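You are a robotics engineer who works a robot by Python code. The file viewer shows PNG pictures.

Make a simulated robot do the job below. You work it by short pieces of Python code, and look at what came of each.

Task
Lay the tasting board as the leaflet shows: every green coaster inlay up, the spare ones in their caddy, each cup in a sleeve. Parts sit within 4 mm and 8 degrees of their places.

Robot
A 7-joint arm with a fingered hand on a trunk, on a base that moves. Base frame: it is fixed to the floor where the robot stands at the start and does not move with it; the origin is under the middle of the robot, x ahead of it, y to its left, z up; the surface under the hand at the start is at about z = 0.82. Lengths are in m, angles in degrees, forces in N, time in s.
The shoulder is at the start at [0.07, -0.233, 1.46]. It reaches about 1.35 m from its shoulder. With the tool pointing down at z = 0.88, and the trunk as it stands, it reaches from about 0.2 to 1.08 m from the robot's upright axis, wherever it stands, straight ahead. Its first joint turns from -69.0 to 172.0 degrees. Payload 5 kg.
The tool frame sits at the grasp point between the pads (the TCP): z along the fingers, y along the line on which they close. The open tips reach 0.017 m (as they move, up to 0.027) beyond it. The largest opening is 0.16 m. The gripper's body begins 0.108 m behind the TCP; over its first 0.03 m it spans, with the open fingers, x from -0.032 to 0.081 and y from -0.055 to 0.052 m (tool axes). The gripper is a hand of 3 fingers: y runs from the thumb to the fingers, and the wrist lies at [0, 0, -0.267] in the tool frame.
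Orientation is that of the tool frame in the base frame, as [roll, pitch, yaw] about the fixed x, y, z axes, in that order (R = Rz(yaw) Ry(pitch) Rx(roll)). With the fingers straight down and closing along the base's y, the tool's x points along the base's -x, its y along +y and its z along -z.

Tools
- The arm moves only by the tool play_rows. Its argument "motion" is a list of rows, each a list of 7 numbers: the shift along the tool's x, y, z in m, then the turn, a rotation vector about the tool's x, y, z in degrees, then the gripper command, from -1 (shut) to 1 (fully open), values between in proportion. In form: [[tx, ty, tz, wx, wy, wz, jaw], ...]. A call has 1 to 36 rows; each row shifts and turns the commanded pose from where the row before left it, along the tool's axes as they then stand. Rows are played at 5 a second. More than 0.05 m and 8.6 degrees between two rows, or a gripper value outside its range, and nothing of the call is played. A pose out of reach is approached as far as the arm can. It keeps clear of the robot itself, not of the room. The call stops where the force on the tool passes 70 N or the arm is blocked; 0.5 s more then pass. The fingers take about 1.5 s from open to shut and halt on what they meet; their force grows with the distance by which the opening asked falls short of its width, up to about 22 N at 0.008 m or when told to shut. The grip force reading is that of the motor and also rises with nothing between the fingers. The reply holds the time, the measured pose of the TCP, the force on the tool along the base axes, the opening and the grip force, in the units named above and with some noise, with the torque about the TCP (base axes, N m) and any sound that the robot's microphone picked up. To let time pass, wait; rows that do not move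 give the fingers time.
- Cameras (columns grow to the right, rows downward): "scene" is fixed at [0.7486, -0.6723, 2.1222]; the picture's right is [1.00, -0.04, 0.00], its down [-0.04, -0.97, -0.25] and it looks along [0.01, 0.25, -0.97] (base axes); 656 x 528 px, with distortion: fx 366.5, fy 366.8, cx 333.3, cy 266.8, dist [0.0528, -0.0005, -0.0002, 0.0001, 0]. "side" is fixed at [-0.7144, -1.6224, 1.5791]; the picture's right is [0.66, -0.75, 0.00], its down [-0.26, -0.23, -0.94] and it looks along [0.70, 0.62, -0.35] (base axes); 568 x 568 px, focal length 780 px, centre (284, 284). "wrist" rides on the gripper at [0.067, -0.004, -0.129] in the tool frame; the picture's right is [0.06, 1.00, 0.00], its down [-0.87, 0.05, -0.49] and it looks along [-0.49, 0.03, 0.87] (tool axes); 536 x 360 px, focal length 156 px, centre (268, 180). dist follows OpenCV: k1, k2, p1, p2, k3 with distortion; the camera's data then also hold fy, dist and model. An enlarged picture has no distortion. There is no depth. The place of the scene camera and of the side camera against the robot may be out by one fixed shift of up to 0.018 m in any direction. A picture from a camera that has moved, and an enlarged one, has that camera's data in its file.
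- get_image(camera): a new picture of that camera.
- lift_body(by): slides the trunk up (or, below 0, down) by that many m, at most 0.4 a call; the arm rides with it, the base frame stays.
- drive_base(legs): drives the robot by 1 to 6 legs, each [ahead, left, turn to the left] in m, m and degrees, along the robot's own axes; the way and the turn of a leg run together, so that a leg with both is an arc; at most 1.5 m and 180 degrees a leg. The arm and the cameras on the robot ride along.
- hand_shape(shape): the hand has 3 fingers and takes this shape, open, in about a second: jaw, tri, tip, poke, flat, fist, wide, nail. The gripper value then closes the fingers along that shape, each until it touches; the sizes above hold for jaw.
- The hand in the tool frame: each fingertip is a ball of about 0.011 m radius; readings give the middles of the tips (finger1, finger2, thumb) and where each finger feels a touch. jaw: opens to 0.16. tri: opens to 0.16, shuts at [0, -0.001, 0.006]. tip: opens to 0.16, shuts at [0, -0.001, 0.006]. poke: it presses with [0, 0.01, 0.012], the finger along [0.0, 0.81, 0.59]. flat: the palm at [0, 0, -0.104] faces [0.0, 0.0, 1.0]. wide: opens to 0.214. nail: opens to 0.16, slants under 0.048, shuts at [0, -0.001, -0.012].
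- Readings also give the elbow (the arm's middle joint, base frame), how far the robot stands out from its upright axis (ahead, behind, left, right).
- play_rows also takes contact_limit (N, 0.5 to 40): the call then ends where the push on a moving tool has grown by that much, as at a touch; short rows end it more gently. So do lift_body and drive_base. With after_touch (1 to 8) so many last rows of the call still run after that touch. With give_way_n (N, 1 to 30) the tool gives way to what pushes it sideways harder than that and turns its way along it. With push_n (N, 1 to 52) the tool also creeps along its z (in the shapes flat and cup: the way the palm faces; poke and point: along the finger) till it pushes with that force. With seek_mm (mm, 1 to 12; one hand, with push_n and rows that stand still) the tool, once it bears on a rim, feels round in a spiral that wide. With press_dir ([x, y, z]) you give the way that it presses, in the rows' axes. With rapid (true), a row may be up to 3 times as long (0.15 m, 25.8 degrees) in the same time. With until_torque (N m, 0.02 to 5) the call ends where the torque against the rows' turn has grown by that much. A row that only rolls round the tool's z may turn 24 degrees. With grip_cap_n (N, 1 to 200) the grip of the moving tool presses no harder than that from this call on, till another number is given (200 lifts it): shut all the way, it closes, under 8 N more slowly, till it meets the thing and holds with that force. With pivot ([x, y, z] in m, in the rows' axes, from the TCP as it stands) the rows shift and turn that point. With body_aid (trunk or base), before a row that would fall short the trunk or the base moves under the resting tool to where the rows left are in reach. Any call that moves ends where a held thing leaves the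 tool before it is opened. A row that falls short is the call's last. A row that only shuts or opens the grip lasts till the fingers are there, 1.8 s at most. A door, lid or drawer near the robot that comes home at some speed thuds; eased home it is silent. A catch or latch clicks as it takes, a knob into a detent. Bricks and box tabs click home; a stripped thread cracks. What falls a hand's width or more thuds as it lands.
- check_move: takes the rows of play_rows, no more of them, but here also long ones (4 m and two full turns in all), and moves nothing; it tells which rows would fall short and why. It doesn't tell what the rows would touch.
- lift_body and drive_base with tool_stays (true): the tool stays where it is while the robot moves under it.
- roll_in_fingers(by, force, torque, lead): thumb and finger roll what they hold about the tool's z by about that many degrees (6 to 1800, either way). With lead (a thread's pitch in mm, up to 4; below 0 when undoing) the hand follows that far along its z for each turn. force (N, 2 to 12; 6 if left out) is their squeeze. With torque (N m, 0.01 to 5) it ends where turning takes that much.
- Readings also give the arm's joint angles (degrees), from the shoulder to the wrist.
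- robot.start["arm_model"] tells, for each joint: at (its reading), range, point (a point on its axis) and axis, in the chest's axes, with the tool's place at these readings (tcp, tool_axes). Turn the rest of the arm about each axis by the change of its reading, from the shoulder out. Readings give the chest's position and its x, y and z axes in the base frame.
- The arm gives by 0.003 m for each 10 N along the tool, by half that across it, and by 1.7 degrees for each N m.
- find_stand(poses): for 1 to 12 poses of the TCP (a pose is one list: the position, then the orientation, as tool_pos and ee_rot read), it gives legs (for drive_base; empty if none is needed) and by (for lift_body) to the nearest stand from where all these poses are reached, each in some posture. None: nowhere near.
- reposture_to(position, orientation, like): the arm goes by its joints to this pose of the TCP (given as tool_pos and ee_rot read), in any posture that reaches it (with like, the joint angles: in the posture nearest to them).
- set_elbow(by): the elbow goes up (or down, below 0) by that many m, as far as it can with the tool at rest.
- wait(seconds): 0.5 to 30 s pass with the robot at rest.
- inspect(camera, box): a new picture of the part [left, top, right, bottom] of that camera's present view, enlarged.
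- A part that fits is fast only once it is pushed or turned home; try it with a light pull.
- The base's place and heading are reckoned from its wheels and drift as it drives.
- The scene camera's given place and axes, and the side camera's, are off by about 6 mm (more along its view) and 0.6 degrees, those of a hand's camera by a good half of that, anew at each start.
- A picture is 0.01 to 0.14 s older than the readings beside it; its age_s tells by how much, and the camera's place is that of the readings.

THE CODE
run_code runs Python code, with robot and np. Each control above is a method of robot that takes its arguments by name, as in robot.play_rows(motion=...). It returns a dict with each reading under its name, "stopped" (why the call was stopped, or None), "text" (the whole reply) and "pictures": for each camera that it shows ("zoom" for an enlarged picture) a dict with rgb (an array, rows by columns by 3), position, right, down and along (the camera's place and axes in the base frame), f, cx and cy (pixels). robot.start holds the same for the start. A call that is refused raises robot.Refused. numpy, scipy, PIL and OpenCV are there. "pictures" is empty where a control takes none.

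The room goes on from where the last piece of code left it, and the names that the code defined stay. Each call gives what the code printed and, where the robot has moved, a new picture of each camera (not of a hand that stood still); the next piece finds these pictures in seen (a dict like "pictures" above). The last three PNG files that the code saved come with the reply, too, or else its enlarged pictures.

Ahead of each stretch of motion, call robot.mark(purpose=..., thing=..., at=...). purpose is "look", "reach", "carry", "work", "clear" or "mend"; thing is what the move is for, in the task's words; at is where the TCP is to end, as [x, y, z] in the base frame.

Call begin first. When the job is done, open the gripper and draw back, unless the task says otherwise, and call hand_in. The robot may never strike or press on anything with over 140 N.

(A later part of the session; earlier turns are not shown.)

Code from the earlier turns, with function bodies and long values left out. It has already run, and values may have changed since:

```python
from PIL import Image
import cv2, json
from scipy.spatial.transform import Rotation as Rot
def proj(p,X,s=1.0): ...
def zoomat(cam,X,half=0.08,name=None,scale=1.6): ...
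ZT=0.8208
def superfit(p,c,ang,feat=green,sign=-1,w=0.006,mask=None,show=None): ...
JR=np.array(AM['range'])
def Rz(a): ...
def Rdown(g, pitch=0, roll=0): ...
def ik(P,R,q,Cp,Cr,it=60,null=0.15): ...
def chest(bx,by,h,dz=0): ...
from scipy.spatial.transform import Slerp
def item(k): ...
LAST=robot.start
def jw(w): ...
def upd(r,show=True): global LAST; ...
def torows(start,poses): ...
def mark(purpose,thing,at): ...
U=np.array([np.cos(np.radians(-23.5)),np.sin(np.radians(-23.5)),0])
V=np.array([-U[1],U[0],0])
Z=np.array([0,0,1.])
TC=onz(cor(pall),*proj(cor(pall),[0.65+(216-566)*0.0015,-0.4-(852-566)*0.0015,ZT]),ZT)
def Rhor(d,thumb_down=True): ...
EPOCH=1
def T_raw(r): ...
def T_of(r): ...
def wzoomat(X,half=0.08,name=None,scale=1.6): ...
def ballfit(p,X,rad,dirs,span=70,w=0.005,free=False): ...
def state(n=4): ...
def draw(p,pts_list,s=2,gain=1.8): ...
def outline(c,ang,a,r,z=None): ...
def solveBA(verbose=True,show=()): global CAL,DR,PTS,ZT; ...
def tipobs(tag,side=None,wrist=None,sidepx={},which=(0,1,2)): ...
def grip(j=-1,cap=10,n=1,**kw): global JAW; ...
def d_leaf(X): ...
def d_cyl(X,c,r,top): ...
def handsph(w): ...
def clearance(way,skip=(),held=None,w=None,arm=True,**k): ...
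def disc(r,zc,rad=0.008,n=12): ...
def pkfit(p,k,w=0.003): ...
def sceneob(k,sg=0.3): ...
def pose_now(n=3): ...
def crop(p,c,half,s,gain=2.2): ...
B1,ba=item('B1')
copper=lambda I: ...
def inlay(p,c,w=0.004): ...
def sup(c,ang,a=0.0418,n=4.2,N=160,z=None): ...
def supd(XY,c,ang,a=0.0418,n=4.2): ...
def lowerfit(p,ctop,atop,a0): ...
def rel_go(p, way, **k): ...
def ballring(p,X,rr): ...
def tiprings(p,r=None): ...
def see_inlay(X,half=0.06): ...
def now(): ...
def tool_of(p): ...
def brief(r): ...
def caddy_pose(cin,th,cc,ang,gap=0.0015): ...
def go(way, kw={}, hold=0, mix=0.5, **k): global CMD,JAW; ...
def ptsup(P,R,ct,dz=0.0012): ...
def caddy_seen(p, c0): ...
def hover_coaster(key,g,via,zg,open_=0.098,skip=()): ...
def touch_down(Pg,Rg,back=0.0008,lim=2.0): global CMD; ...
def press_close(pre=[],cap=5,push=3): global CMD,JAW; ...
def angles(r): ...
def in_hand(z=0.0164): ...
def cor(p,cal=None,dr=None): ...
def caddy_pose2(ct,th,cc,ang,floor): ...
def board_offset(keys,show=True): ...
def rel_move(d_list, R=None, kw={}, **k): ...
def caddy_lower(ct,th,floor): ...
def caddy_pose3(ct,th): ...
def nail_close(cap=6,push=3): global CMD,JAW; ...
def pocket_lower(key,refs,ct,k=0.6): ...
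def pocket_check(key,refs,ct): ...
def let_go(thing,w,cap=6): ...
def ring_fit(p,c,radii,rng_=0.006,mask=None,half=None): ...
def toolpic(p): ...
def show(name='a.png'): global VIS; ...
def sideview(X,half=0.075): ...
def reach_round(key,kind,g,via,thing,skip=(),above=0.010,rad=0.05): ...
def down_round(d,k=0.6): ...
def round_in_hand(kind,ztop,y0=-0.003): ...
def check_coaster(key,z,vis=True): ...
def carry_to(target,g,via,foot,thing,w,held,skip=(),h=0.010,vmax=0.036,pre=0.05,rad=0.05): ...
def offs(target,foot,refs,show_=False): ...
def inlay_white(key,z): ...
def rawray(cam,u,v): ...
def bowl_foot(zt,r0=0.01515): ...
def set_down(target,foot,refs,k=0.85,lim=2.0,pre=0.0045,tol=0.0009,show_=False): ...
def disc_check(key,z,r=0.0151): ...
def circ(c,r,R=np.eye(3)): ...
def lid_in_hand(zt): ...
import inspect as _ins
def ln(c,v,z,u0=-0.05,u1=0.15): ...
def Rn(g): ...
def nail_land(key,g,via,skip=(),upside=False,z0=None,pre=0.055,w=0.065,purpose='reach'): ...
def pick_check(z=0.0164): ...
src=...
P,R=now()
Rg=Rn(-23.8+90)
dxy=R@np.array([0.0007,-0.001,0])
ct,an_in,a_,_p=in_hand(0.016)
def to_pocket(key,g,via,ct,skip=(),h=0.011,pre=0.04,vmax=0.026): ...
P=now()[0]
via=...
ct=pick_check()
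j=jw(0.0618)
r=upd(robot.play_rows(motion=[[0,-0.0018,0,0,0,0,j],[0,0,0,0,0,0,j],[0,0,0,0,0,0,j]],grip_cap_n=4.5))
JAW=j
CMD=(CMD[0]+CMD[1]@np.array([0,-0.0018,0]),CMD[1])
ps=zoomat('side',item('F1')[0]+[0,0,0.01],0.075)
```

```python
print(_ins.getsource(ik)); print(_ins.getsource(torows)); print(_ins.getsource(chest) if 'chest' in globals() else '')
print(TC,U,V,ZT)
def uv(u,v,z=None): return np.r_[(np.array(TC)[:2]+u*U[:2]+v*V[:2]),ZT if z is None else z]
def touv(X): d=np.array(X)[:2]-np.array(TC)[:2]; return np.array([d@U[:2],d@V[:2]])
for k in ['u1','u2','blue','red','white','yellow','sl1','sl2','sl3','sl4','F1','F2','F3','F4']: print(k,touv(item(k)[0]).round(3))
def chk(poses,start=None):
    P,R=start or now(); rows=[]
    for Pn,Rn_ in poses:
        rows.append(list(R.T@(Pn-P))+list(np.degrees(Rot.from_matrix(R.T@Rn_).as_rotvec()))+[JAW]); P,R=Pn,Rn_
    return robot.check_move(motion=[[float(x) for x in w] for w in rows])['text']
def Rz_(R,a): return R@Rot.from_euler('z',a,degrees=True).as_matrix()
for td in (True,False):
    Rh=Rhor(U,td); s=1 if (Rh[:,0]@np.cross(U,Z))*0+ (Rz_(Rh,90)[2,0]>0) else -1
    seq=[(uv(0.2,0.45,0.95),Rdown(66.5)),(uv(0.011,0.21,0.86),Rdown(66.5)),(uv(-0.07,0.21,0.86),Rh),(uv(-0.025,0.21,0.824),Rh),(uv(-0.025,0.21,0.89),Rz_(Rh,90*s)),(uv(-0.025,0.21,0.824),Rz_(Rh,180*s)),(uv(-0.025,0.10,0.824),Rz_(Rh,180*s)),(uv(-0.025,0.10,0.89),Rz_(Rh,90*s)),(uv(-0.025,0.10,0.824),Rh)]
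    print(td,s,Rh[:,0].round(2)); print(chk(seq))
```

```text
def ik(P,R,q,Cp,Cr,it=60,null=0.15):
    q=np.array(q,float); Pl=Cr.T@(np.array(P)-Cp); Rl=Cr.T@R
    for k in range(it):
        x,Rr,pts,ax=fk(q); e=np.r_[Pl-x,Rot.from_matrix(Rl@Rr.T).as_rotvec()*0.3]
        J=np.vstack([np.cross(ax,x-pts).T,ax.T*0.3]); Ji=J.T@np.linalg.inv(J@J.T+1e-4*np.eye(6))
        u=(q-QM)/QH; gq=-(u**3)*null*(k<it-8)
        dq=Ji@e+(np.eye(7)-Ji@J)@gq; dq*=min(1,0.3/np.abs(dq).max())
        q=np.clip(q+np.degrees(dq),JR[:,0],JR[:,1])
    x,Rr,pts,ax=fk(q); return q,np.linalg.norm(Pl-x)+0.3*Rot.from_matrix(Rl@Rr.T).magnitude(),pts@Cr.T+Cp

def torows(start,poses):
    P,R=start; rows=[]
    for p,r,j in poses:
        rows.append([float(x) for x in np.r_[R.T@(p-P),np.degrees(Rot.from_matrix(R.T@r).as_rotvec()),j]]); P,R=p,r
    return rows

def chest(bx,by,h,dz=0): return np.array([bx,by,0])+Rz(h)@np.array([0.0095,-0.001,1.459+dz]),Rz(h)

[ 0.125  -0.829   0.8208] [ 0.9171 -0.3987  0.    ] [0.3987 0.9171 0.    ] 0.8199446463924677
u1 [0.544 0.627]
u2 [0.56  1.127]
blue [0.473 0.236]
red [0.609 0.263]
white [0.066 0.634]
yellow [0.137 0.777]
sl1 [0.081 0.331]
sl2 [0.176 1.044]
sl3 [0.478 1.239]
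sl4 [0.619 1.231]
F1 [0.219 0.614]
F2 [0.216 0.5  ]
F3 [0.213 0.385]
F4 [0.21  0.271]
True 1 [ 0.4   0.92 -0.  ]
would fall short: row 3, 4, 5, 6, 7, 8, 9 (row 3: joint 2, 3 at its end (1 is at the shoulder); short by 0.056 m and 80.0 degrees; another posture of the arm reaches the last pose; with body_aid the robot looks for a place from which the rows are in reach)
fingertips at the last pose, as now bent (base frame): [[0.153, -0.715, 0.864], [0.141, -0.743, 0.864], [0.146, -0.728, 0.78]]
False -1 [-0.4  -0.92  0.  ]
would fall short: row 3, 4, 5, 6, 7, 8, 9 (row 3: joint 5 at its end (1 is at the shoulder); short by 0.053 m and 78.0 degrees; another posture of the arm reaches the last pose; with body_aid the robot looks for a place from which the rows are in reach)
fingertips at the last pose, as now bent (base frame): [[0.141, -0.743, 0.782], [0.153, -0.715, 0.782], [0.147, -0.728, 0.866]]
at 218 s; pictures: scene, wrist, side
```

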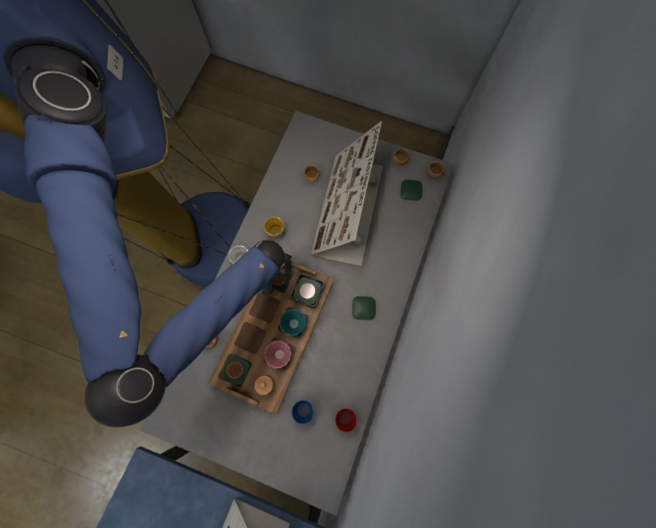

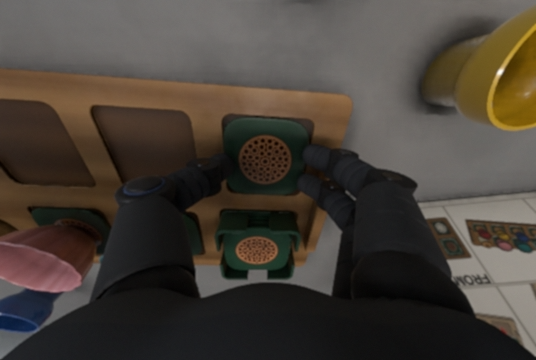

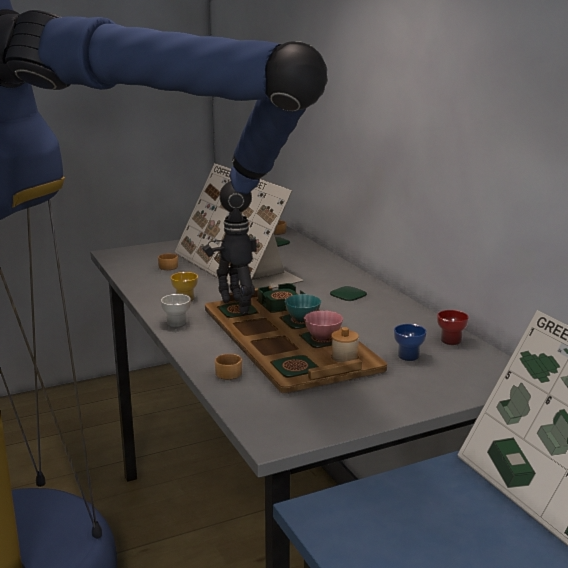

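```python
def flipseq(td,va=0.21,vb=0.10,n=1):
    Rh=Rhor(U,td); s=1 if Rz_(Rh,90)[2,0]>0 else -1
    return [(uv(0.011,va,0.90),Rdown(66.5)),(uv(-0.07,va,0.86),Rh),(uv(-0.025,va,0.824),Rh),(uv(-0.025,va,0.89),Rz_(Rh,90*s)),(uv(-0.025,va,0.824),Rz_(Rh,180*s)),(uv(-0.07,va,0.824),Rz_(Rh,180*s)),(uv(-0.025,vb,0.824),Rz_(Rh,180*s)),(uv(-0.025,vb,0.89),Rz_(Rh,90*s)),(uv(-0.025,vb,0.824),Rh),(uv(-0.07,vb,0.86),Rh),(uv(0.011,vb,0.90),Rdown(66.5))]
def sim(seq,b,dz=0,q=None):
    cp,cr=chest(b[0],b[1],b[2],dz); q=np.array(LAST['joint angles']) if q is None else q; q,e,_=ik(*seq[0],q,cp,cr,it=40,null=0.03); Q=[];E=0
    for (P0,R0),(P1,R1) in zip(seq[:-1],seq[1:]):
        sl=Slerp([0,1],Rot.from_matrix([R0,R1]))
        for t in np.linspace(0,1,11)[1:]:
            q,e,pts=ik(P0+t*(P1-P0),sl(t).as_matrix(),q,cp,cr,it=10,null=0.03); Q.append(q); E=max(E,e)
    Q=np.array(Q); return np.minimum(Q-JR[:,0],JR[:,1]-Q).min(0).round(0),round(E,3),Q[19].round(0)
b0=np.array([0.106,0.080]); hd=np.radians(13.2); A_=np.array([np.cos(hd),np.sin(hd)]); L_=np.array([-np.sin(hd),np.cos(hd)])
for back,left in [(0.3,0),(0.4,0),(0.5,0),(0.6,0),(0.45,-0.12),(0.55,-0.12)]:
    b=b0-back*A_+left*L_
    for td in (True,False):
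        seq=flipseq(td); sh=np.r_[b0-b,0]
        t=chk([(now()[0]+[0,0,0.08],now()[1])]+[(P+sh,R) for P,R in seq]).split('\n')[0]
        print(back,left,td,sim(seq,(b[0],b[1],13.2)),t[:150])
```

```text
0.3 0 True (array([ 0.,  3.,  0., 21.,  0., 93.,  0.]), np.float64(0.466), array([-57.,  40., -13., 101.,  75.,   5.,  54.])) would fall short: row 3, 4, 5, 6, 7, 8, 9, 10, 11, 12 (row 3: joint 3, 5 at its end (1 is at the shoulder); short by 0.037 m and 49.0 degrees; another
0.3 0 False (array([ 0., 37., 24., 10.,  0., 49.,  0.]), np.float64(0.989), array([ -57.,   39.,  -13.,  101.,   75.,    5., -126.])) would fall short: row 3, 4, 5, 6, 10, 11, 12 (row 3: joint 5 at its end (1 is at the shoulder); short by 0.048 m and 62.0 degrees; another posture of 
0.4 0 True (array([ 7.,  2.,  0., 23.,  0., 91.,  0.]), np.float64(0.308), array([-48.,  45., -18., 101.,  75.,  -3.,  50.])) would fall short: row 3, 6, 7, 8, 9 (row 3: joint 3, 5 at its end (1 is at the shoulder); short by 0.033 m and 41.0 degrees; another posture of the ar
0.4 0 False (array([ 0., 45., 51., 14.,  0., 40.,  0.]), np.float64(1.125), array([ -48.,   44.,  -18.,  101.,   75.,   -3., -130.])) would fall short: row 3, 4, 5, 6, 7, 8, 9, 10 (row 3: the arm can't take that pose from this posture; short by 0.046 m and 60.0 degrees; another postu
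0.5 0 True (array([21.,  0., 13., 25.,  0., 85.,  0.]), np.float64(0.21), array([-36.,  49., -26.,  99.,  76., -11.,  48.])) would fall short: row 6, 7, 8, 9 (row 6: the arm would meet the robot's body; short by 0.019 m and 26.0 degrees; another posture of the arm reaches th
0.5 0 False (array([34., 18.,  0.,  0.,  0.,  0., 26.]), np.float64(1.082), array([  59.,   58., -147.,  103.,  -49., -115.,   38.])) would fall short: row 3, 4, 5, 6, 7, 8, 9, 10, 11, 12 (row 3: joint 3, 6 at its end (1 is at the shoulder); short by 0.016 m and 20.0 degrees; another
0.6 0 True (array([25.,  2., 31., 29.,  0., 79.,  0.]), np.float64(0.116), array([-21.,  53., -37.,  95.,  77., -19.,  49.])) would fall short: row 6, 7, 8, 9 (row 6: the arm would meet the robot's body; short by 0.015 m and 20.0 degrees; another posture of the arm reaches th
0.6 0 False (array([36., 41.,  0.,  4.,  0.,  0., 25.]), np.float64(0.725), array([  65.,   55., -147.,   98.,  -54., -115.,   39.])) would fall short: row 3, 4, 5, 6, 7, 8, 9, 10, 11, 12 (row 3: joint 3, 6 at its end (1 is at the shoulder); short by 0.009 m and 11.0 degrees; another
0.45 -0.12 True (array([12.,  0., 13., 13.,  0., 85.,  0.]), np.float64(0.175), array([-41.,  36., -22., 108.,  74.,  -1.,  35.])) would fall short: row 6, 7, 8, 9 (row 6: the arm would meet the robot's body; short by 0.017 m and 23.0 degrees; another posture of the arm reaches th
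0.45 -0.12 False (array([63.,  0.,  0.,  0.,  0., 20.,  0.]), np.float64(1.089), array([  57.,  -23., -147.,  135.,  -84.,   -5.,  160.])) would fall short: row 3, 4, 5, 6, 10, 11, 12 (row 3: joint 3, 5 at its end (1 is at the shoulder); short by 0.056 m and 75.0 degrees; another posture 
0.55 -0.12 True (array([22.,  0., 31., 17.,  0., 78.,  0.]), np.float64(0.115), array([-30.,  39., -28., 105.,  75.,  -8.,  33.])) would fall short: row 6, 7, 8, 9 (row 6: the arm would meet the robot's body; short by 0.015 m and 20.0 degrees; another posture of the arm reaches th
0.55 -0.12 False (array([65.,  0.,  0.,  0.,  0., 40.,  0.]), np.float64(0.991), array([  67.,  -23., -147.,  134.,  -84.,  -14.,  153.])) would fall short: row 3, 4, 5, 6, 10, 11, 12 (row 3: joint 3, 5 at its end (1 is at the shoulder); short by 0.051 m and 68.0 degrees; another posture
at 218 s; pictures: scene, wrist, side
```

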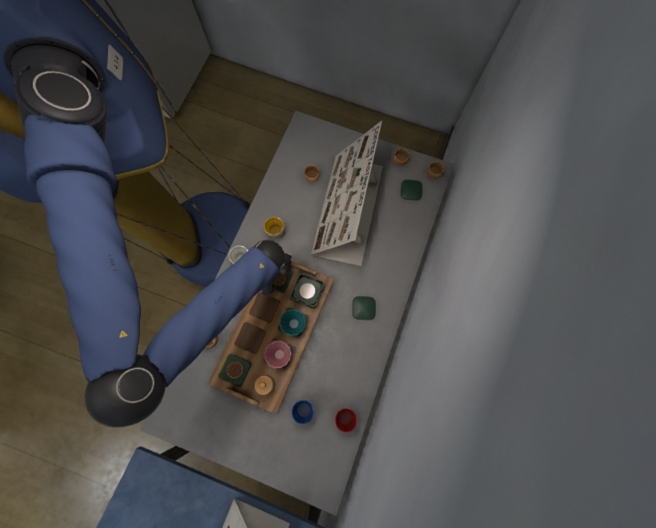

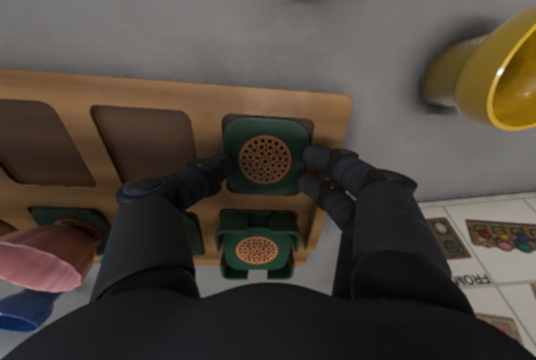

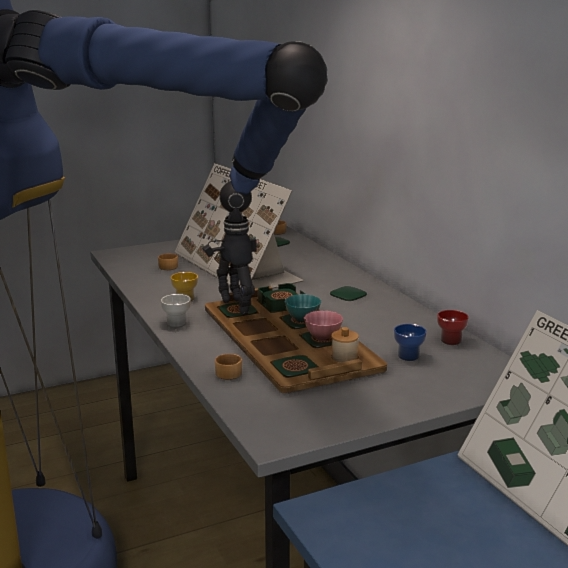

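```python
def Rh_(roll,pitch=0,yaw=0):
    # roll 0: thumb down; -180: fingers down; pitch>0: pointing down
    return Rot.from_rotvec(np.radians(yaw)*Z).as_matrix()@Rot.from_rotvec(np.radians(pitch)*V).as_matrix()@Rz_(Rhor(U,True),roll)
print(Rh_(0,10)[:,2], Rh_(-90)[:,0])
def flipseq(va=0.21,vb=0.10,pitch=0,yaw=0,r0=0):
    r1=-180-r0; H=lambda r:Rh_(r,pitch,yaw)
    return [(uv(0.011,va,0.90),Rdown(66.5)),(uv(-0.07,va,0.86),H(r0)),(uv(-0.025,va,0.824),H(r0)),(uv(-0.025,va,0.89),H(-90)),(uv(-0.025,va,0.824),H(r1)),(uv(-0.07,va,0.824),H(r1)),(uv(-0.025,vb,0.824),H(r1)),(uv(-0.025,vb,0.89),H(-90)),(uv(-0.025,vb,0.824),H(r0)),(uv(-0.07,vb,0.86),H(r0)),(uv(0.011,vb,0.90),Rdown(66.5))]
for back,left,dz in [(0,0,-0.3),(0.2,0,-0.3),(0.3,0,-0.2),(0.3,0,-0.35),(0.4,0,0),(0.4,0,-0.2),(0.4,0,-0.35),(0.5,0,0),(0.5,0,-0.2),(0.5,0,-0.35),(0.6,0,0),(0.6,0,-0.2)]:
    b=b0-back*A_+left*L_
    for r0 in (0,-180):
        seq=flipseq(r0=r0); sh=np.r_[b0-b,-dz]
        t=chk([(now()[0]+[0,0,0.08],now()[1])]+[(P+sh,R) for P,R in seq]).split('\n')[0]
        m,e,q=sim(seq,(b[0],b[1],13.2),dz); print(back,left,dz,r0,m,e,q,t[:110])
```

```text
[ 0.9031 -0.3927 -0.1736] [ 0.  0. -1.]
0 0 -0.3 0 [52.  0.  0. 12.  3. 75. 60.] 0.492 [  75.  147. -147.  126.   75.   30.   68.] would fall short: row 3, 4, 5, 6, 7, 8, 9, 10, 11, 12 (row 3: joint 2, 3 at its end (1 is at the shoulder); sh
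0 0 -0.3 -180 [59.  0.  0.  0.  3. 79. 60.] 0.492 [  75.  147. -147.  126.   75.   30. -112.] would fall short: row 3, 4, 5, 6, 7, 8, 9, 10, 11, 12 (row 3: joint 2, 4 at its end (1 is at the shoulder); sh
0.2 0 -0.3 0 [46.  0.  0.  4. 15. 90. 42.] 0.343 [  84.  147. -147.  136.   61.   10.   52.] would fall short: row 3, 4, 5, 6, 7, 8, 9, 10, 11, 12 (row 3: joint 2, 5 at its end (1 is at the shoulder); sh
0.2 0 -0.3 -180 [52.  0.  0.  0. 15. 68. 44.] 0.326 [  84.  147. -147.  136.   61.   10. -128.] would fall short: row 3, 4, 5, 6, 7, 8, 9, 10, 11, 12 (row 3: joint 4 at its end (1 is at the shoulder); short
0.3 0 -0.2 0 [66.  0.  0.  8. 28. 98. 31.] 0.39 [ 104.  147. -147.  131.   51.    5.   41.] would fall short: row 3, 4, 5, 6, 7, 8, 9, 10, 11, 12 (row 3: joint 2, 3 at its end (1 is at the shoulder); sh
0.3 0 -0.2 -180 [66.  0.  0.  0. 21. 49. 32.] 0.39 [ 104.  147. -147.  131.   51.    5. -139.] would fall short: row 3, 4, 5, 6, 7, 8, 9, 10, 11, 12 (row 3: joint 4 at its end (1 is at the shoulder); short
0.3 0 -0.35 0 [46.  0.  0.  0. 18. 85. 37.] 0.31 [  88.  147. -147.  141.   56.   -4.   47.] would fall short: row 3, 4, 5, 6, 7, 8, 9, 10, 11, 12 (row 3: joint 2, 5 at its end (1 is at the shoulder); sh
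0.3 0 -0.35 -180 [57.  0.  0.  0. 13. 59. 39.] 0.225 [  88.  147. -147.  141.   56.   -4. -133.] would fall short: row 3, 4, 5, 6, 7, 8, 9, 10, 11, 12 (row 3: joint 4 at its end (1 is at the shoulder); short
0.4 0 0 0 [ 0. 35.  0. 23.  0. 91. 41.] 0.308 [-48.  45. -18. 101.  75.  -3.  50.] would fall short: row 3 (row 3: joint 3, 5 at its end (1 is at the shoulder); short by 0.033 m and 41.0 degree
0.4 0 0 -180 [ 0. 43. 51. 14.  0. 40. 40.] 0.251 [ -48.   44.  -18.  101.   75.   -3. -130.] would fall short: row 3, 4, 5 (row 3: the arm can't take that pose from this posture; short by 0.046 m and 60.
0.4 0 -0.2 0 [54.  0.  0.  7. 23. 98. 25.] 0.361 [ 116.  147. -147.  131.   45.   -4.   35.] would fall short: row 3, 4, 5, 6, 7, 8, 9, 10, 11, 12 (row 3: joint 2, 3 at its end (1 is at the shoulder); sh
0.4 0 -0.2 -180 [ 0.  0. 48.  0.  0.  0.  0.] 0.636 [  18.   88.  -95.  130.  -71. -115.   38.] would fall short: row 3, 4, 5, 6, 7, 8, 9, 10, 11, 12 (row 3: joint 4 at its end (1 is at the shoulder); short
0.4 0 -0.35 0 [62.  0.  0.  0. 19. 82. 30.] 0.108 [ 104.  147. -147.  142.   46.  -17.   40.] would fall short: row 3, 4, 5, 6, 7, 8, 12 (row 3: joint 2, 4 at its end (1 is at the shoulder); short by 0.03
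0.4 0 -0.35 -180 [ 0.  0. 59.  0.  0.  0.  0.] 0.717 [  16.  104.  -85.  144.  -77. -115.   38.] would fall short: row 3, 4, 5, 6, 7, 8, 12 (row 3: joint 2, 4 at its end (1 is at the shoulder); short by 0.06
0.5 0 0 0 [ 0. 42. 13. 25.  0. 85. 38.] 0.21 [-36.  49. -26.  99.  76. -11.  48.] every row is in reach
0.5 0 0 -180 [34. 18.  0.  0.  0.  0.  0.] 1.082 [  59.   58. -147.  103.  -49. -115.   38.] would fall short: row 3, 4, 5, 6, 7, 8, 9, 10, 11, 12 (row 3: joint 3, 6 at its end (1 is at the shoulder); sh
0.5 0 -0.2 0 [41.  0.  0.  8. 16. 92. 18.] 0.364 [ 129.  147. -147.  130.   39.  -12.   29.] would fall short: row 3, 4, 5, 6, 7, 8, 9, 10, 11, 12 (row 3: joint 3, 5 at its end (1 is at the shoulder); sh
0.5 0 -0.2 -180 [0. 0. 0. 0. 0. 0. 0.] 1.3 [  67.  -23. -147.  144.  -84.   -9.  172.] would fall short: row 3, 4, 5, 6, 7, 8, 9, 10, 11, 12 (row 3: joint 4, 5 at its end (1 is at the shoulder); sh
0.5 0 -0.35 0 [47.  0.  0.  0. 16. 81. 23.] 0.107 [ 123.  147. -147.  140.   36.  -27.   33.] would fall short: row 3, 4, 5, 6, 7, 8 (row 3: joint 4 at its end (1 is at the shoulder); short by 0.026 m and
0.5 0 -0.35 -180 [ 0.  0. 71.  0.  0.  0.  0.] 0.603 [-66. 147. -11. 144. -84. -52. 172.] would fall short: row 3, 4, 5, 6, 7, 8, 12 (row 3: joint 4 at its end (1 is at the shoulder); short by 0.051 m
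0.6 0 0 0 [ 0. 48. 31. 29.  0. 79. 38.] 0.116 [-21.  53. -37.  95.  77. -19.  49.] every row is in reach
0.6 0 0 -180 [36. 41.  0.  4.  0.  0.  0.] 0.725 [  65.   55. -147.   98.  -54. -115.   39.] would fall short: row 3, 4, 5, 6, 7, 8, 9, 10, 11, 12 (row 3: joint 3, 6 at its end (1 is at the shoulder); sh
0.6 0 -0.2 0 [ 0. 32.  0. 13.  0. 79. 24.] 0.437 [-37.  64. -18. 120.  79. -29.  37.] would fall short: row 3, 4, 5, 6, 7, 8, 9, 10, 11, 12 (row 3: joint 5 at its end (1 is at the shoulder); short
0.6 0 -0.2 -180 [55.  0.  0.  0.  0.  0.  0.] 1.197 [  81.  -23. -147.  144.  -84.  -22.  166.] would fall short: row 3, 4, 5, 6, 7, 8, 9, 10, 11 (row 3: joint 1, 2, 5 at its end (1 is at the shoulder); sho
at 218 s; pictures: scene, wrist, side
```

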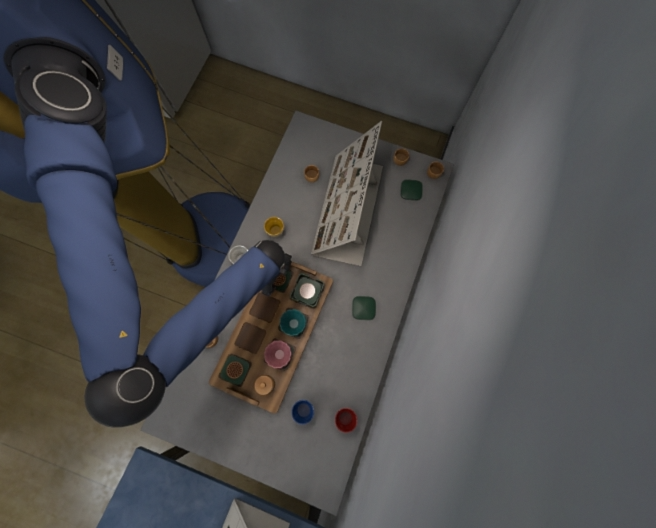

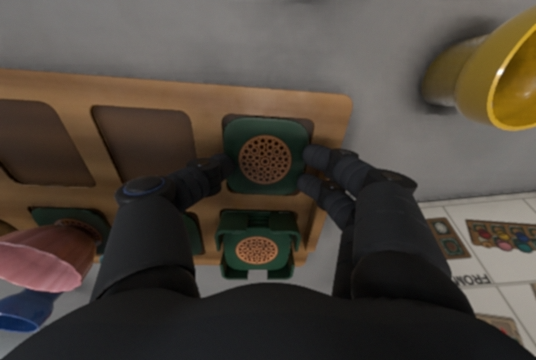

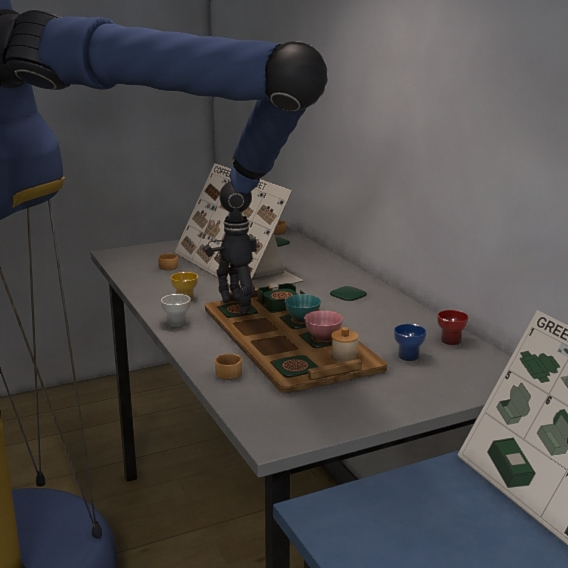

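```python
p=robot.get_image(camera='scene')['pictures']['scene']; p['epoch']=EPOCH
th=np.linspace(0,2*np.pi,80)
def ring(c,r,z): return np.c_[c[0]+r*np.cos(th),c[1]+r*np.sin(th),np.full(80,z)]
L=[(ring(b0,0.28,0.05),(0,255,0))]
for back,left,col in [(0.58,0,(255,0,0)),(0.58,-0.15,(255,255,0))]: L.append((ring(b0-back*A_+left*L_,0.28,0.05),col))
Image.fromarray(draw(p,L,2,2.2)).save('b.png')
p=robot.get_image(camera='side')['pictures']['side']; p['epoch']=EPOCH
Image.fromarray(draw(p,L,1.5,2.2)).save('c.png')
for back,left in [(0.55,0),(0.6,0),(0.6,-0.1),(0.6,-0.2),(0.55,-0.15),(0.6,0.1)]:
    b=b0-back*A_+left*L_
    for pitch in (0,6):
        seq=flipseq(pitch=pitch); sh=np.r_[b0-b,0]
        t=chk([(now()[0]+[0,0,0.08],now()[1])]+[(P+sh,R) for P,R in seq]+[(item('F2')[0]+sh+[0,0,0.02],Rdown(65))]).split('\n')[0]
        m,e,q=sim(seq[1:-1],(b[0],b[1],13.2),0,q=np.array([-21,53,-37,95,77,-19,49.])); print(back,left,pitch,m,e,q,t[:110])
show()
```

```text
0.55 0 0 [ 17.  48. 118.  37.   8.  99.  37.] 0.0 [-36.  53. -22. 107.  74. -16. -47.] would fall short: row 13 (row 13: joint 1 at its end (1 is at the shoulder); short by 0.159 m and 0.0 degrees;
0.55 0 6 [ 13.  58. 115.  34.   8.  90.  38.] 0.0 [-36.  59. -25. 110.  75. -25. -45.] would fall short: row 13 (row 13: joint 1 at its end (1 is at the shoulder); short by 0.157 m and 0.0 degrees;
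0.6 0 0 [ 22.  52. 114.  39.   9.  96.  36.] 0.0 [-29.  54. -26. 105.  73. -19. -47.] would fall short: row 13 (row 13: joint 1 at its end (1 is at the shoulder); short by 0.203 m and 1.0 degrees;
0.6 0 6 [ 18.  63. 110.  36.   8.  87.  38.] 0.0 [-29.  59. -28. 108.  73. -28. -45.] would fall short: row 13 (row 13: joint 1 at its end (1 is at the shoulder); short by 0.203 m and 1.0 degrees;
0.6 -0.1 0 [ 23.  43. 118.  33.  10. 101.  24.] 0.0 [-28.  42. -24. 111.  72. -14. -61.] would fall short: row 13 (row 13: joint 1 at its end (1 is at the shoulder); short by 0.191 m and 1.0 degrees;
0.6 -0.1 6 [ 21.  48. 116.  30.  10.  92.  23.] 0.0 [-28.  46. -25. 114.  72. -23. -61.] would fall short: row 13 (row 13: joint 1 at its end (1 is at the shoulder); short by 0.191 m and 1.0 degrees;
0.6 -0.2 0 [ 24.  37. 118.  29.  11. 106.  13.] 0.0 [-27.  32. -25. 115.  71.  -9. -73.] every row is in reach
0.6 -0.2 6 [ 22.  40. 117.  25.  11.  98.  12.] 0.0 [-27.  34. -25. 118.  71. -17. -74.] would fall short: row 13 (row 13: joint 1, 2 at its end (1 is at the shoulder); short by 0.193 m and 1.0 degre
0.55 -0.15 0 [ 19.  38. 121.  29.  10. 107.  19.] 0.0 [-34.  36. -22. 115.  71.  -8. -66.] would fall short: row 13 (row 13: joint 1, 2 at its end (1 is at the shoulder); short by 0.145 m and 0.0 degre
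0.55 -0.15 6 [ 16.  42. 120.  25.  10.  99.  18.] 0.0 [-34.  39. -22. 119.  71. -16. -67.] would fall short: row 13 (row 13: joint 1, 2 at its end (1 is at the shoulder); short by 0.145 m and 0.0 degre
0.6 0.1 0 [ 21.  67. 107.  48.   7.  91.  51.] 0.0 [-28.  63. -31.  96.  73. -24. -32.] would fall short: row 13 (row 13: joint 1 at its end (1 is at the shoulder); short by 0.249 m and 1.0 degrees;
0.6 0.1 6 [ 19.  72. 102.  44.   8.  84.  53.] 0.0 [-27.  70. -35. 100.  72. -31. -28.] would fall short: row 13 (row 13: joint 1 at its end (1 is at the shoulder); short by 0.249 m and 1.0 degrees;
at 218 s; pictures: scene, wrist, side, b.png, c.png, a.png
```

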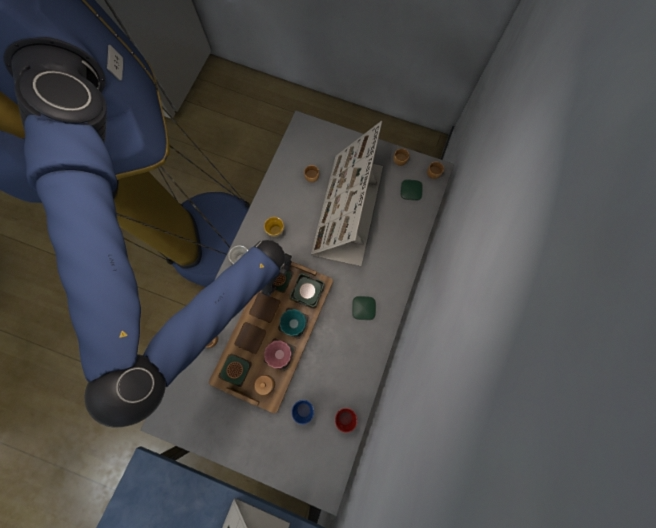

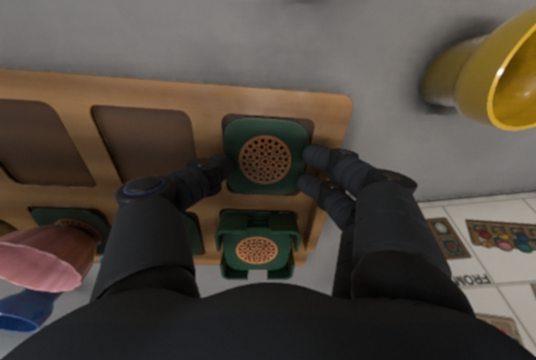

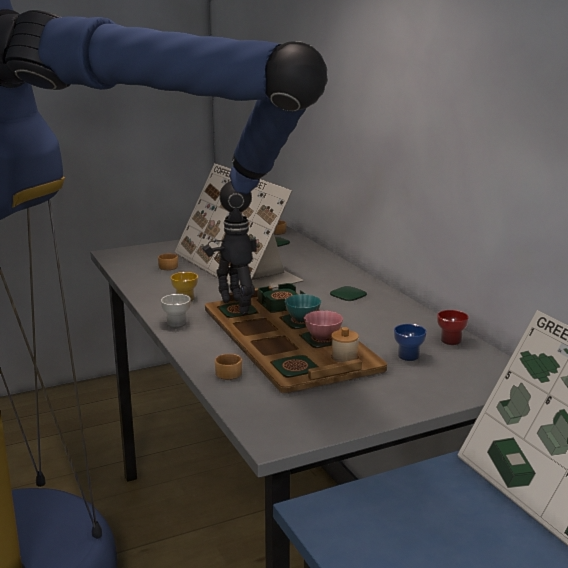

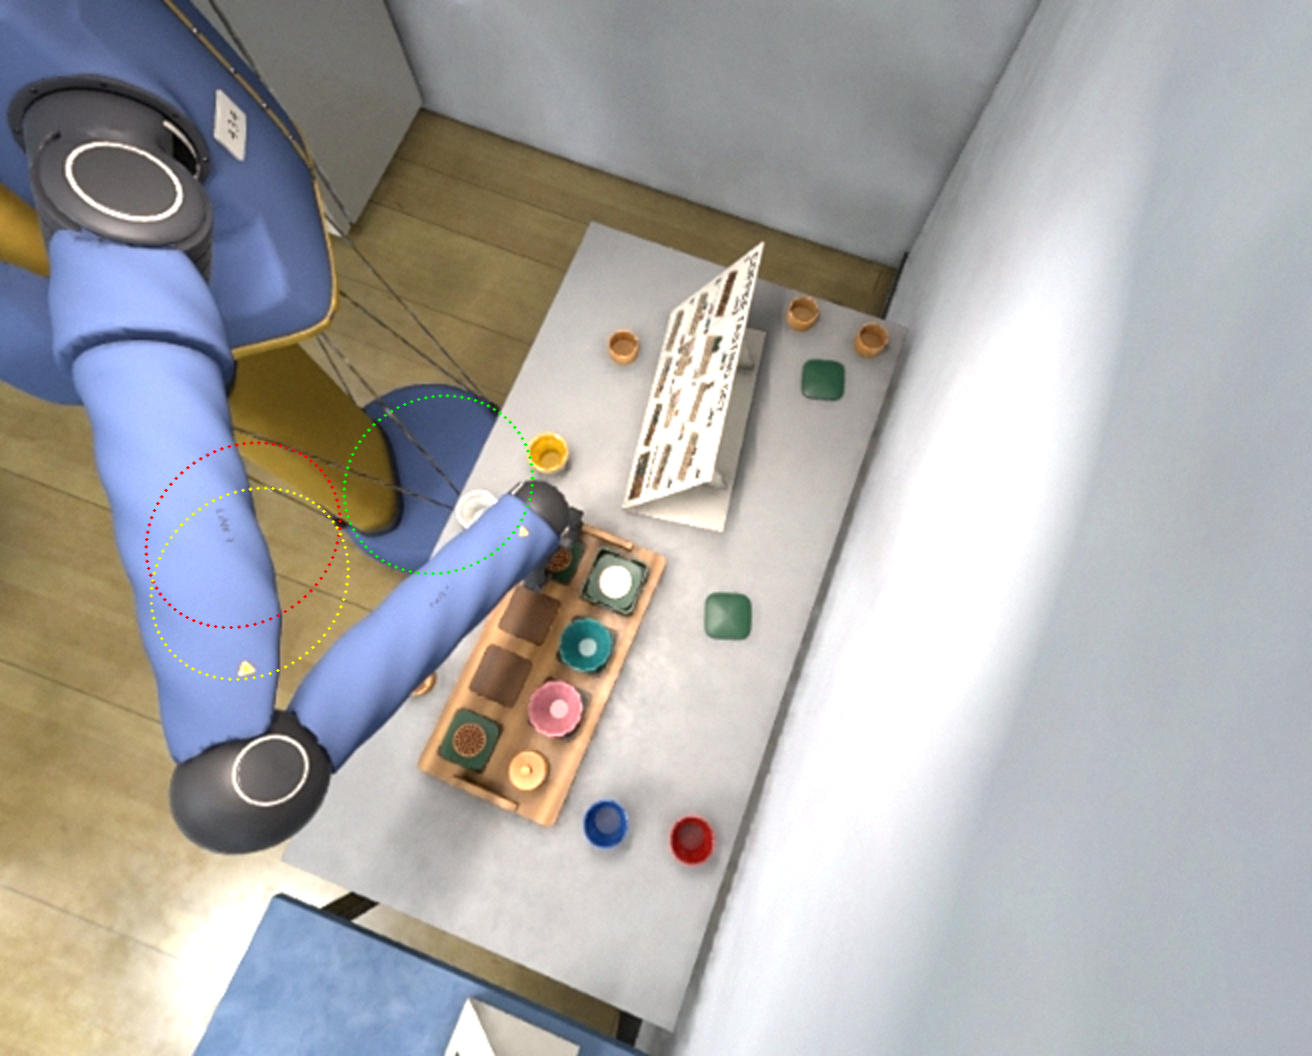

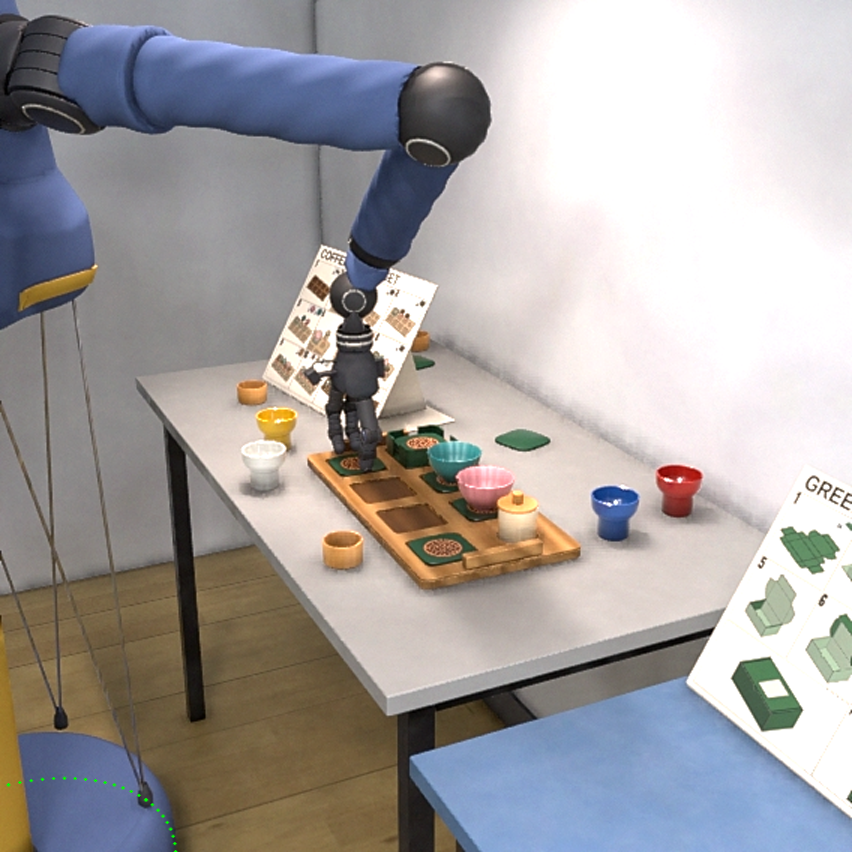

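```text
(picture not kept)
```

```python
def equiv(P,R,b):
    Rr=Rz(13.2-b[2]); return np.r_[b0,0]+Rr@(P-np.array([b[0],b[1],0])),Rr@R
bn=np.array([0.106,0.080,13.2])
def test(b,va=0.21,vb=0.10,pitch=0):
    top=(uv(0.011,va,0.90),Rdown(66.5)); top2=(uv(0.011,vb,0.90),Rdown(66.5)); H=Rh_(0,pitch)
    seq=[(now()[0]+[0,0,0.08],now()[1])]+[equiv(*top,bn+t*(np.array(b)-bn)) for t in (0,0.33,0.66,1)]
    seq+=[equiv(P,R,b) for P,R in [(uv(-0.07,va,0.86),H),(uv(-0.025,va,0.824),H),(uv(-0.025,va,0.89),H),(uv(-0.07,va,0.824),H),(uv(-0.025,vb,0.824),H),(uv(-0.07,vb,0.86),H),top2]]
    seq+=[equiv(*top2,bn+t*(np.array(b)-bn)) for t in (0.66,0.33,0)]+[(item('F2')[0]+[0,0,0.02],Rdown(65))]
    t=chk(seq).split('\n')[0]
    q=np.array(LAST['joint angles']); cp,cr=chest(*bn); Q=[]; E=0; prev=now()
    for P1,R1 in seq:
        sl=Slerp([0,1],Rot.from_matrix([prev[1],R1]))
        for s in np.linspace(0,1,9)[1:]: q,e,pts=ik(prev[0]+s*(P1-prev[0]),sl(s).as_matrix(),q,cp,cr,it=10,null=0.04); E=max(E,e)
        Q.append(q); prev=(P1,R1)
    print(np.round(b,2),'err',round(E,3),'q',Q[4].round(0),Q[6].round(0),Q[9].round(0),t[:120])
for h in (-40,-60,-80,-100):
    for back in (0,0.15,0.3):
        b=b0-back*U[:2]; test((b[0],b[1],h))
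show()
```

```text
[  0.11   0.08 -40.  ] err 0.012 q [ 48.  72. -66. 116. -80. -18.  23.] [  1.  68. -80.  97.  71.  13.  61.] [ -9.  69. -62.  87.  65.  20.  71.] every row is in reach
[ -0.03   0.14 -40.  ] err 0.004 q [ 59.  59. -72.  99. -84. -16.  20.] [  3.  61. -64.  94.  52.  11.  58.] [ -0.  62. -54.  84.  47.  18.  66.] every row is in reach
[ -0.17   0.2  -40.  ] err 0.003 q [ 68.  45. -77.  77. -84. -14.  13.] [  7.  50. -48.  86.  33.  12.  52.] [  8.  51. -44.  77.  28.  20.  58.] every row is in reach
[  0.11   0.08 -60.  ] err 0.006 q [ 67.  47. -84. 106. -84. -17.  20.] [  7.  58. -65.  97.  36.  21.  50.] [  8.  58. -58.  88.  31.  28.  56.] every row is in reach
[ -0.03   0.14 -60.  ] err 0.005 q [ 72.  33. -86.  86. -83. -14.  16.] [ 11.  45. -54.  91.  20.  17.  43.] [ 15.  46. -50.  81.  15.  25.  48.] every row is in reach
Traceback (most recent call last):
  File "code96", line 18, in <module>
    b=b0-back*U[:2]; test((b[0],b[1],h))
                     ~~~~^^^^^^^^^^^^^^^
  File "code96", line 9, in test
    t=chk(seq).split('\n')[0]
      ~~~^^^^^
  File "code92", line 10, in chk
    return robot.check_move(motion=[[float(x) for x in w] for w in rows])['text']
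           ~~~~~~~~~~~~~~~~^^^^^^^^^^^^^^^^^^^^^^^^^^^^^^^^^^^^^^^^^^^^^^
Refused: row 16 goes too far
at 218 s; pictures: scene, wrist, side
```

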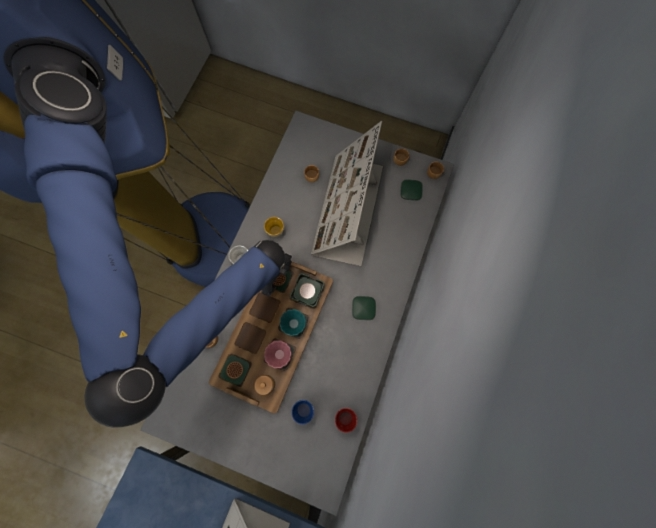

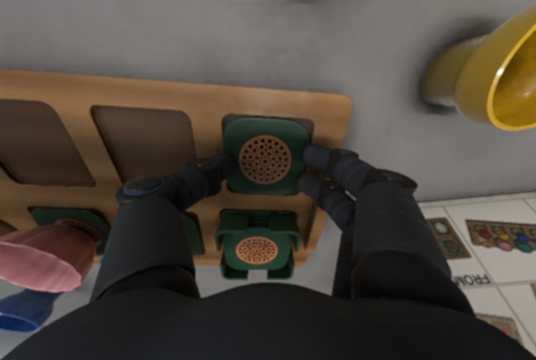

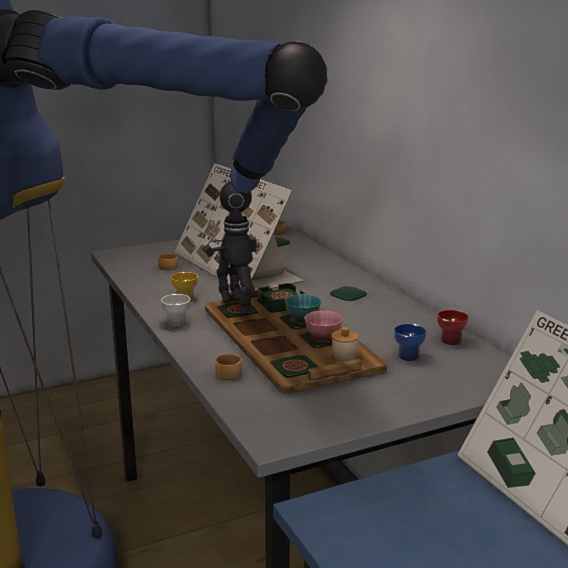

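```python
def in_hand_up(z=0.0204):
    P,R=now(); p=wzoomat(P+R@np.array([0,-0.002,z]),0.06); t,F=toolpic(p)
    cs,an,a_,n_,e=superfit(t,np.array([0,-0.003,-z]),0,w=0.004,mask=lambda E:(np.abs(E[:,0])>0.027))
    c=F@cs; c[0]+=0.0008; print('   in hand (upside down)',(c*1000).round(1),round(an,1),round(a_*2000,1),round(e,2)); return c,an
c,a=item('u1'); p=zoomat('scene',c,0.06); cc,an,a_,n_,e=superfit(p,np.r_[c[:2],ZT+0.003],a,w=0.005); print(c,a,cc,an,a_,e)
P=now()[0]; g=a+90
via=[(P+[0,0,0.03],Rn(65)),(P+[0.01,-0.012,0.055],Rn(66),jw(0.062)),((0.70,-0.425,0.92),Rn(74))]
r=nail_land('u1',g,via,upside=True,w=0.062,pre=0.06)
cu,an=in_hand_up(0.0195)
show()
```

```text
[ 0.8739 -0.4714  0.8226] -5.247454731585478 [ 0.8739 -0.4714  0.8229] -5.2519986695774765 0.041434551870436494 0.10183090428589336
   clearance: {'tealP': (28, 7), 'caddyP': (30, 6)} of 21 ik err 0.0 q end [ 63.  74. -86.  86. -67.  -5.  29.]
time_s 221.0 | tool_pos [0.8757, -0.469, 0.8547] | contact_force [0.0, -0.3, -0.4] | torque [0.07, -0.01, 0.0] | grip_width 0.062 | finger_force 0.0 | joint angles [64.2, 75.4, -87.7, 87.8, -66.5, -5.1, 29.9]
   rows 13 now [ 0.8744 -0.4692  0.8534] err mm [ 0.2 -0.5 -1.3] deg [ 0.09  0.14 -0.11] now-cmd [-0.8 -0.1 -1.1]
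   correction [ -0.5   1.3 -11. ] e 0.12 att [-0.08  0.15  0.11]
time_s 222.5 | tool_pos [0.8758, -0.4663, 0.8445] | contact_force [-0.1, 0.4, 1.8] | torque [-0.08, 0.03, 0.0] | grip_width 0.0622 | finger_force 0.0 | joint angles [63.4, 74.8, -87.8, 87.2, -65.6, -5.5, 29.8] | touch [None, None, [0.0002, -0.0423, 0.0167]]
   >> stopped in row 5: the force on the tool changed by as much as was asked; the commanded pose now lies on the row's line, as far along as the tool got {}
   rows 5 now [ 0.8748 -0.4672  0.8437] err mm [-0.   1.   5.2] deg [ 0.05 -0.19 -0.22] now-cmd [-0.  1. -0.]
   tips [[0.0148, 0.0405, 0.0062], [-0.0155, 0.0408, 0.0063], [0.0002, -0.0429, 0.0049]] angles [None, None, 87.0]
   in hand (upside down) [ 2.1 -3.4 19.5] 0.5 84.3 0.11
at 223 s; pictures: scene, wrist, side, a.png
```

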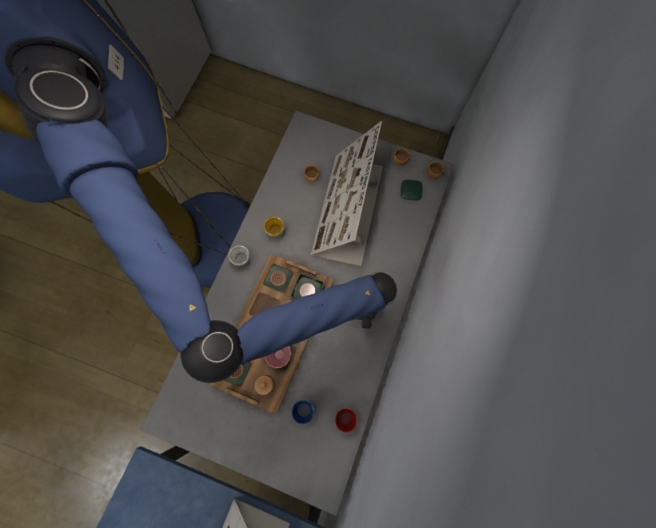

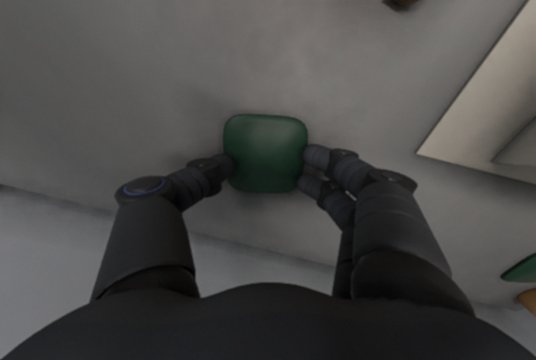

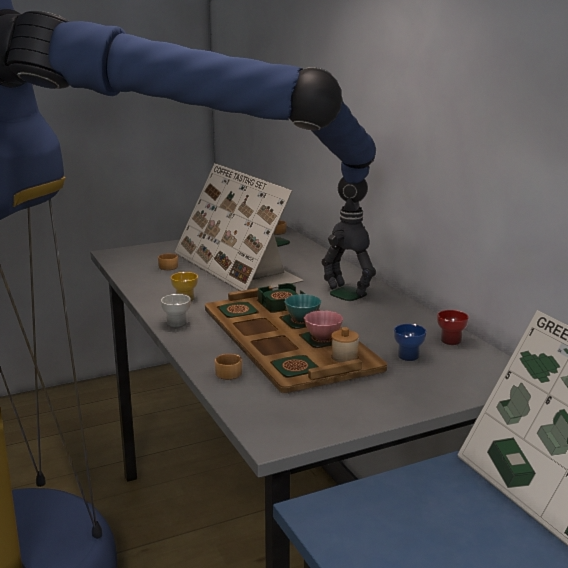

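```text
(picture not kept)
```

```python
r=nail_close(cap=4.5,push=3.5); cu,an=in_hand_up()
ps=zoomat('side',item('u1')[0]+[0,0,0.01],0.065); Image.fromarray(draw(ps,[],1.2,2.6)).save('b.png')
from scipy.ndimage import map_coordinates
def sample(p,X):
    q=cor(p); w=proj(q,X.reshape(-1,3)).reshape(-1,2); return np.stack([map_coordinates(p['rgb'][...,k].astype(float),[w[:,1],w[:,0]],order=1,mode='nearest') for k in range(3)],-1).reshape(X.shape[:-1]+(3,))
def edge_u(p,vs,z=None,half=0.015):
    us=np.arange(-half,half,0.00025); out=[]
    for v in vs:
        X=np.array([[uv(u,v+dv,z) for u in us] for dv in np.linspace(-0.006,0.006,9)]); S=sample(p,X).mean(0); f=S[:,2]-0.6*S[:,0]
        gq=np.abs(np.gradient(cv2.GaussianBlur(f[None],(0,0),1.5)[0])); k=gq.argmax(); sl=slice(max(k-5,0),k+6); out.append((us[sl]*gq[sl]).sum()/gq[sl].sum())
    return np.array(out)
p=zoomat('scene',uv(0,0.17),0.15); vs=np.linspace(0.04,0.30,8); eu=edge_u(p,vs); print((eu*1000).round(1))
Image.fromarray(draw(p,[(np.array([uv(0,v) for v in vs]),(255,0,0))],1.3,2.2)).save('c.png')
show()
```

```text
time_s 224.1 | tool_pos [0.8754, -0.4663, 0.8445] | contact_force [-0.1, -0.3, 3.5] | torque [-0.03, -0.03, 0.04] | grip_width 0.0545 | finger_force 4.5 | joint angles [63.4, 74.9, -87.7, 87.2, -65.6, -5.3, 29.7] | mean force [0.17, -0.23, 3.57] | touch [[0.0089, 0.0387, 0.0189], [-0.0118, 0.0381, 0.0191], [0.0015, -0.0426, 0.0173]]
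   tips [[0.0149, 0.0385, 0.0059], [-0.0149, 0.0381, 0.0064], [-0.0007, -0.0391, 0.0038]] angles [89.0, 90.0, 75.0]
   in hand (upside down) [ 1.7 -2.7 20.4] 0.6 84.2 0.11
[ 0.4  0.4  0.4  0.5  0.6  0.5  6.8 13.6]
at 224 s; pictures: scene, wrist, side, b.png, c.png, a.png
```

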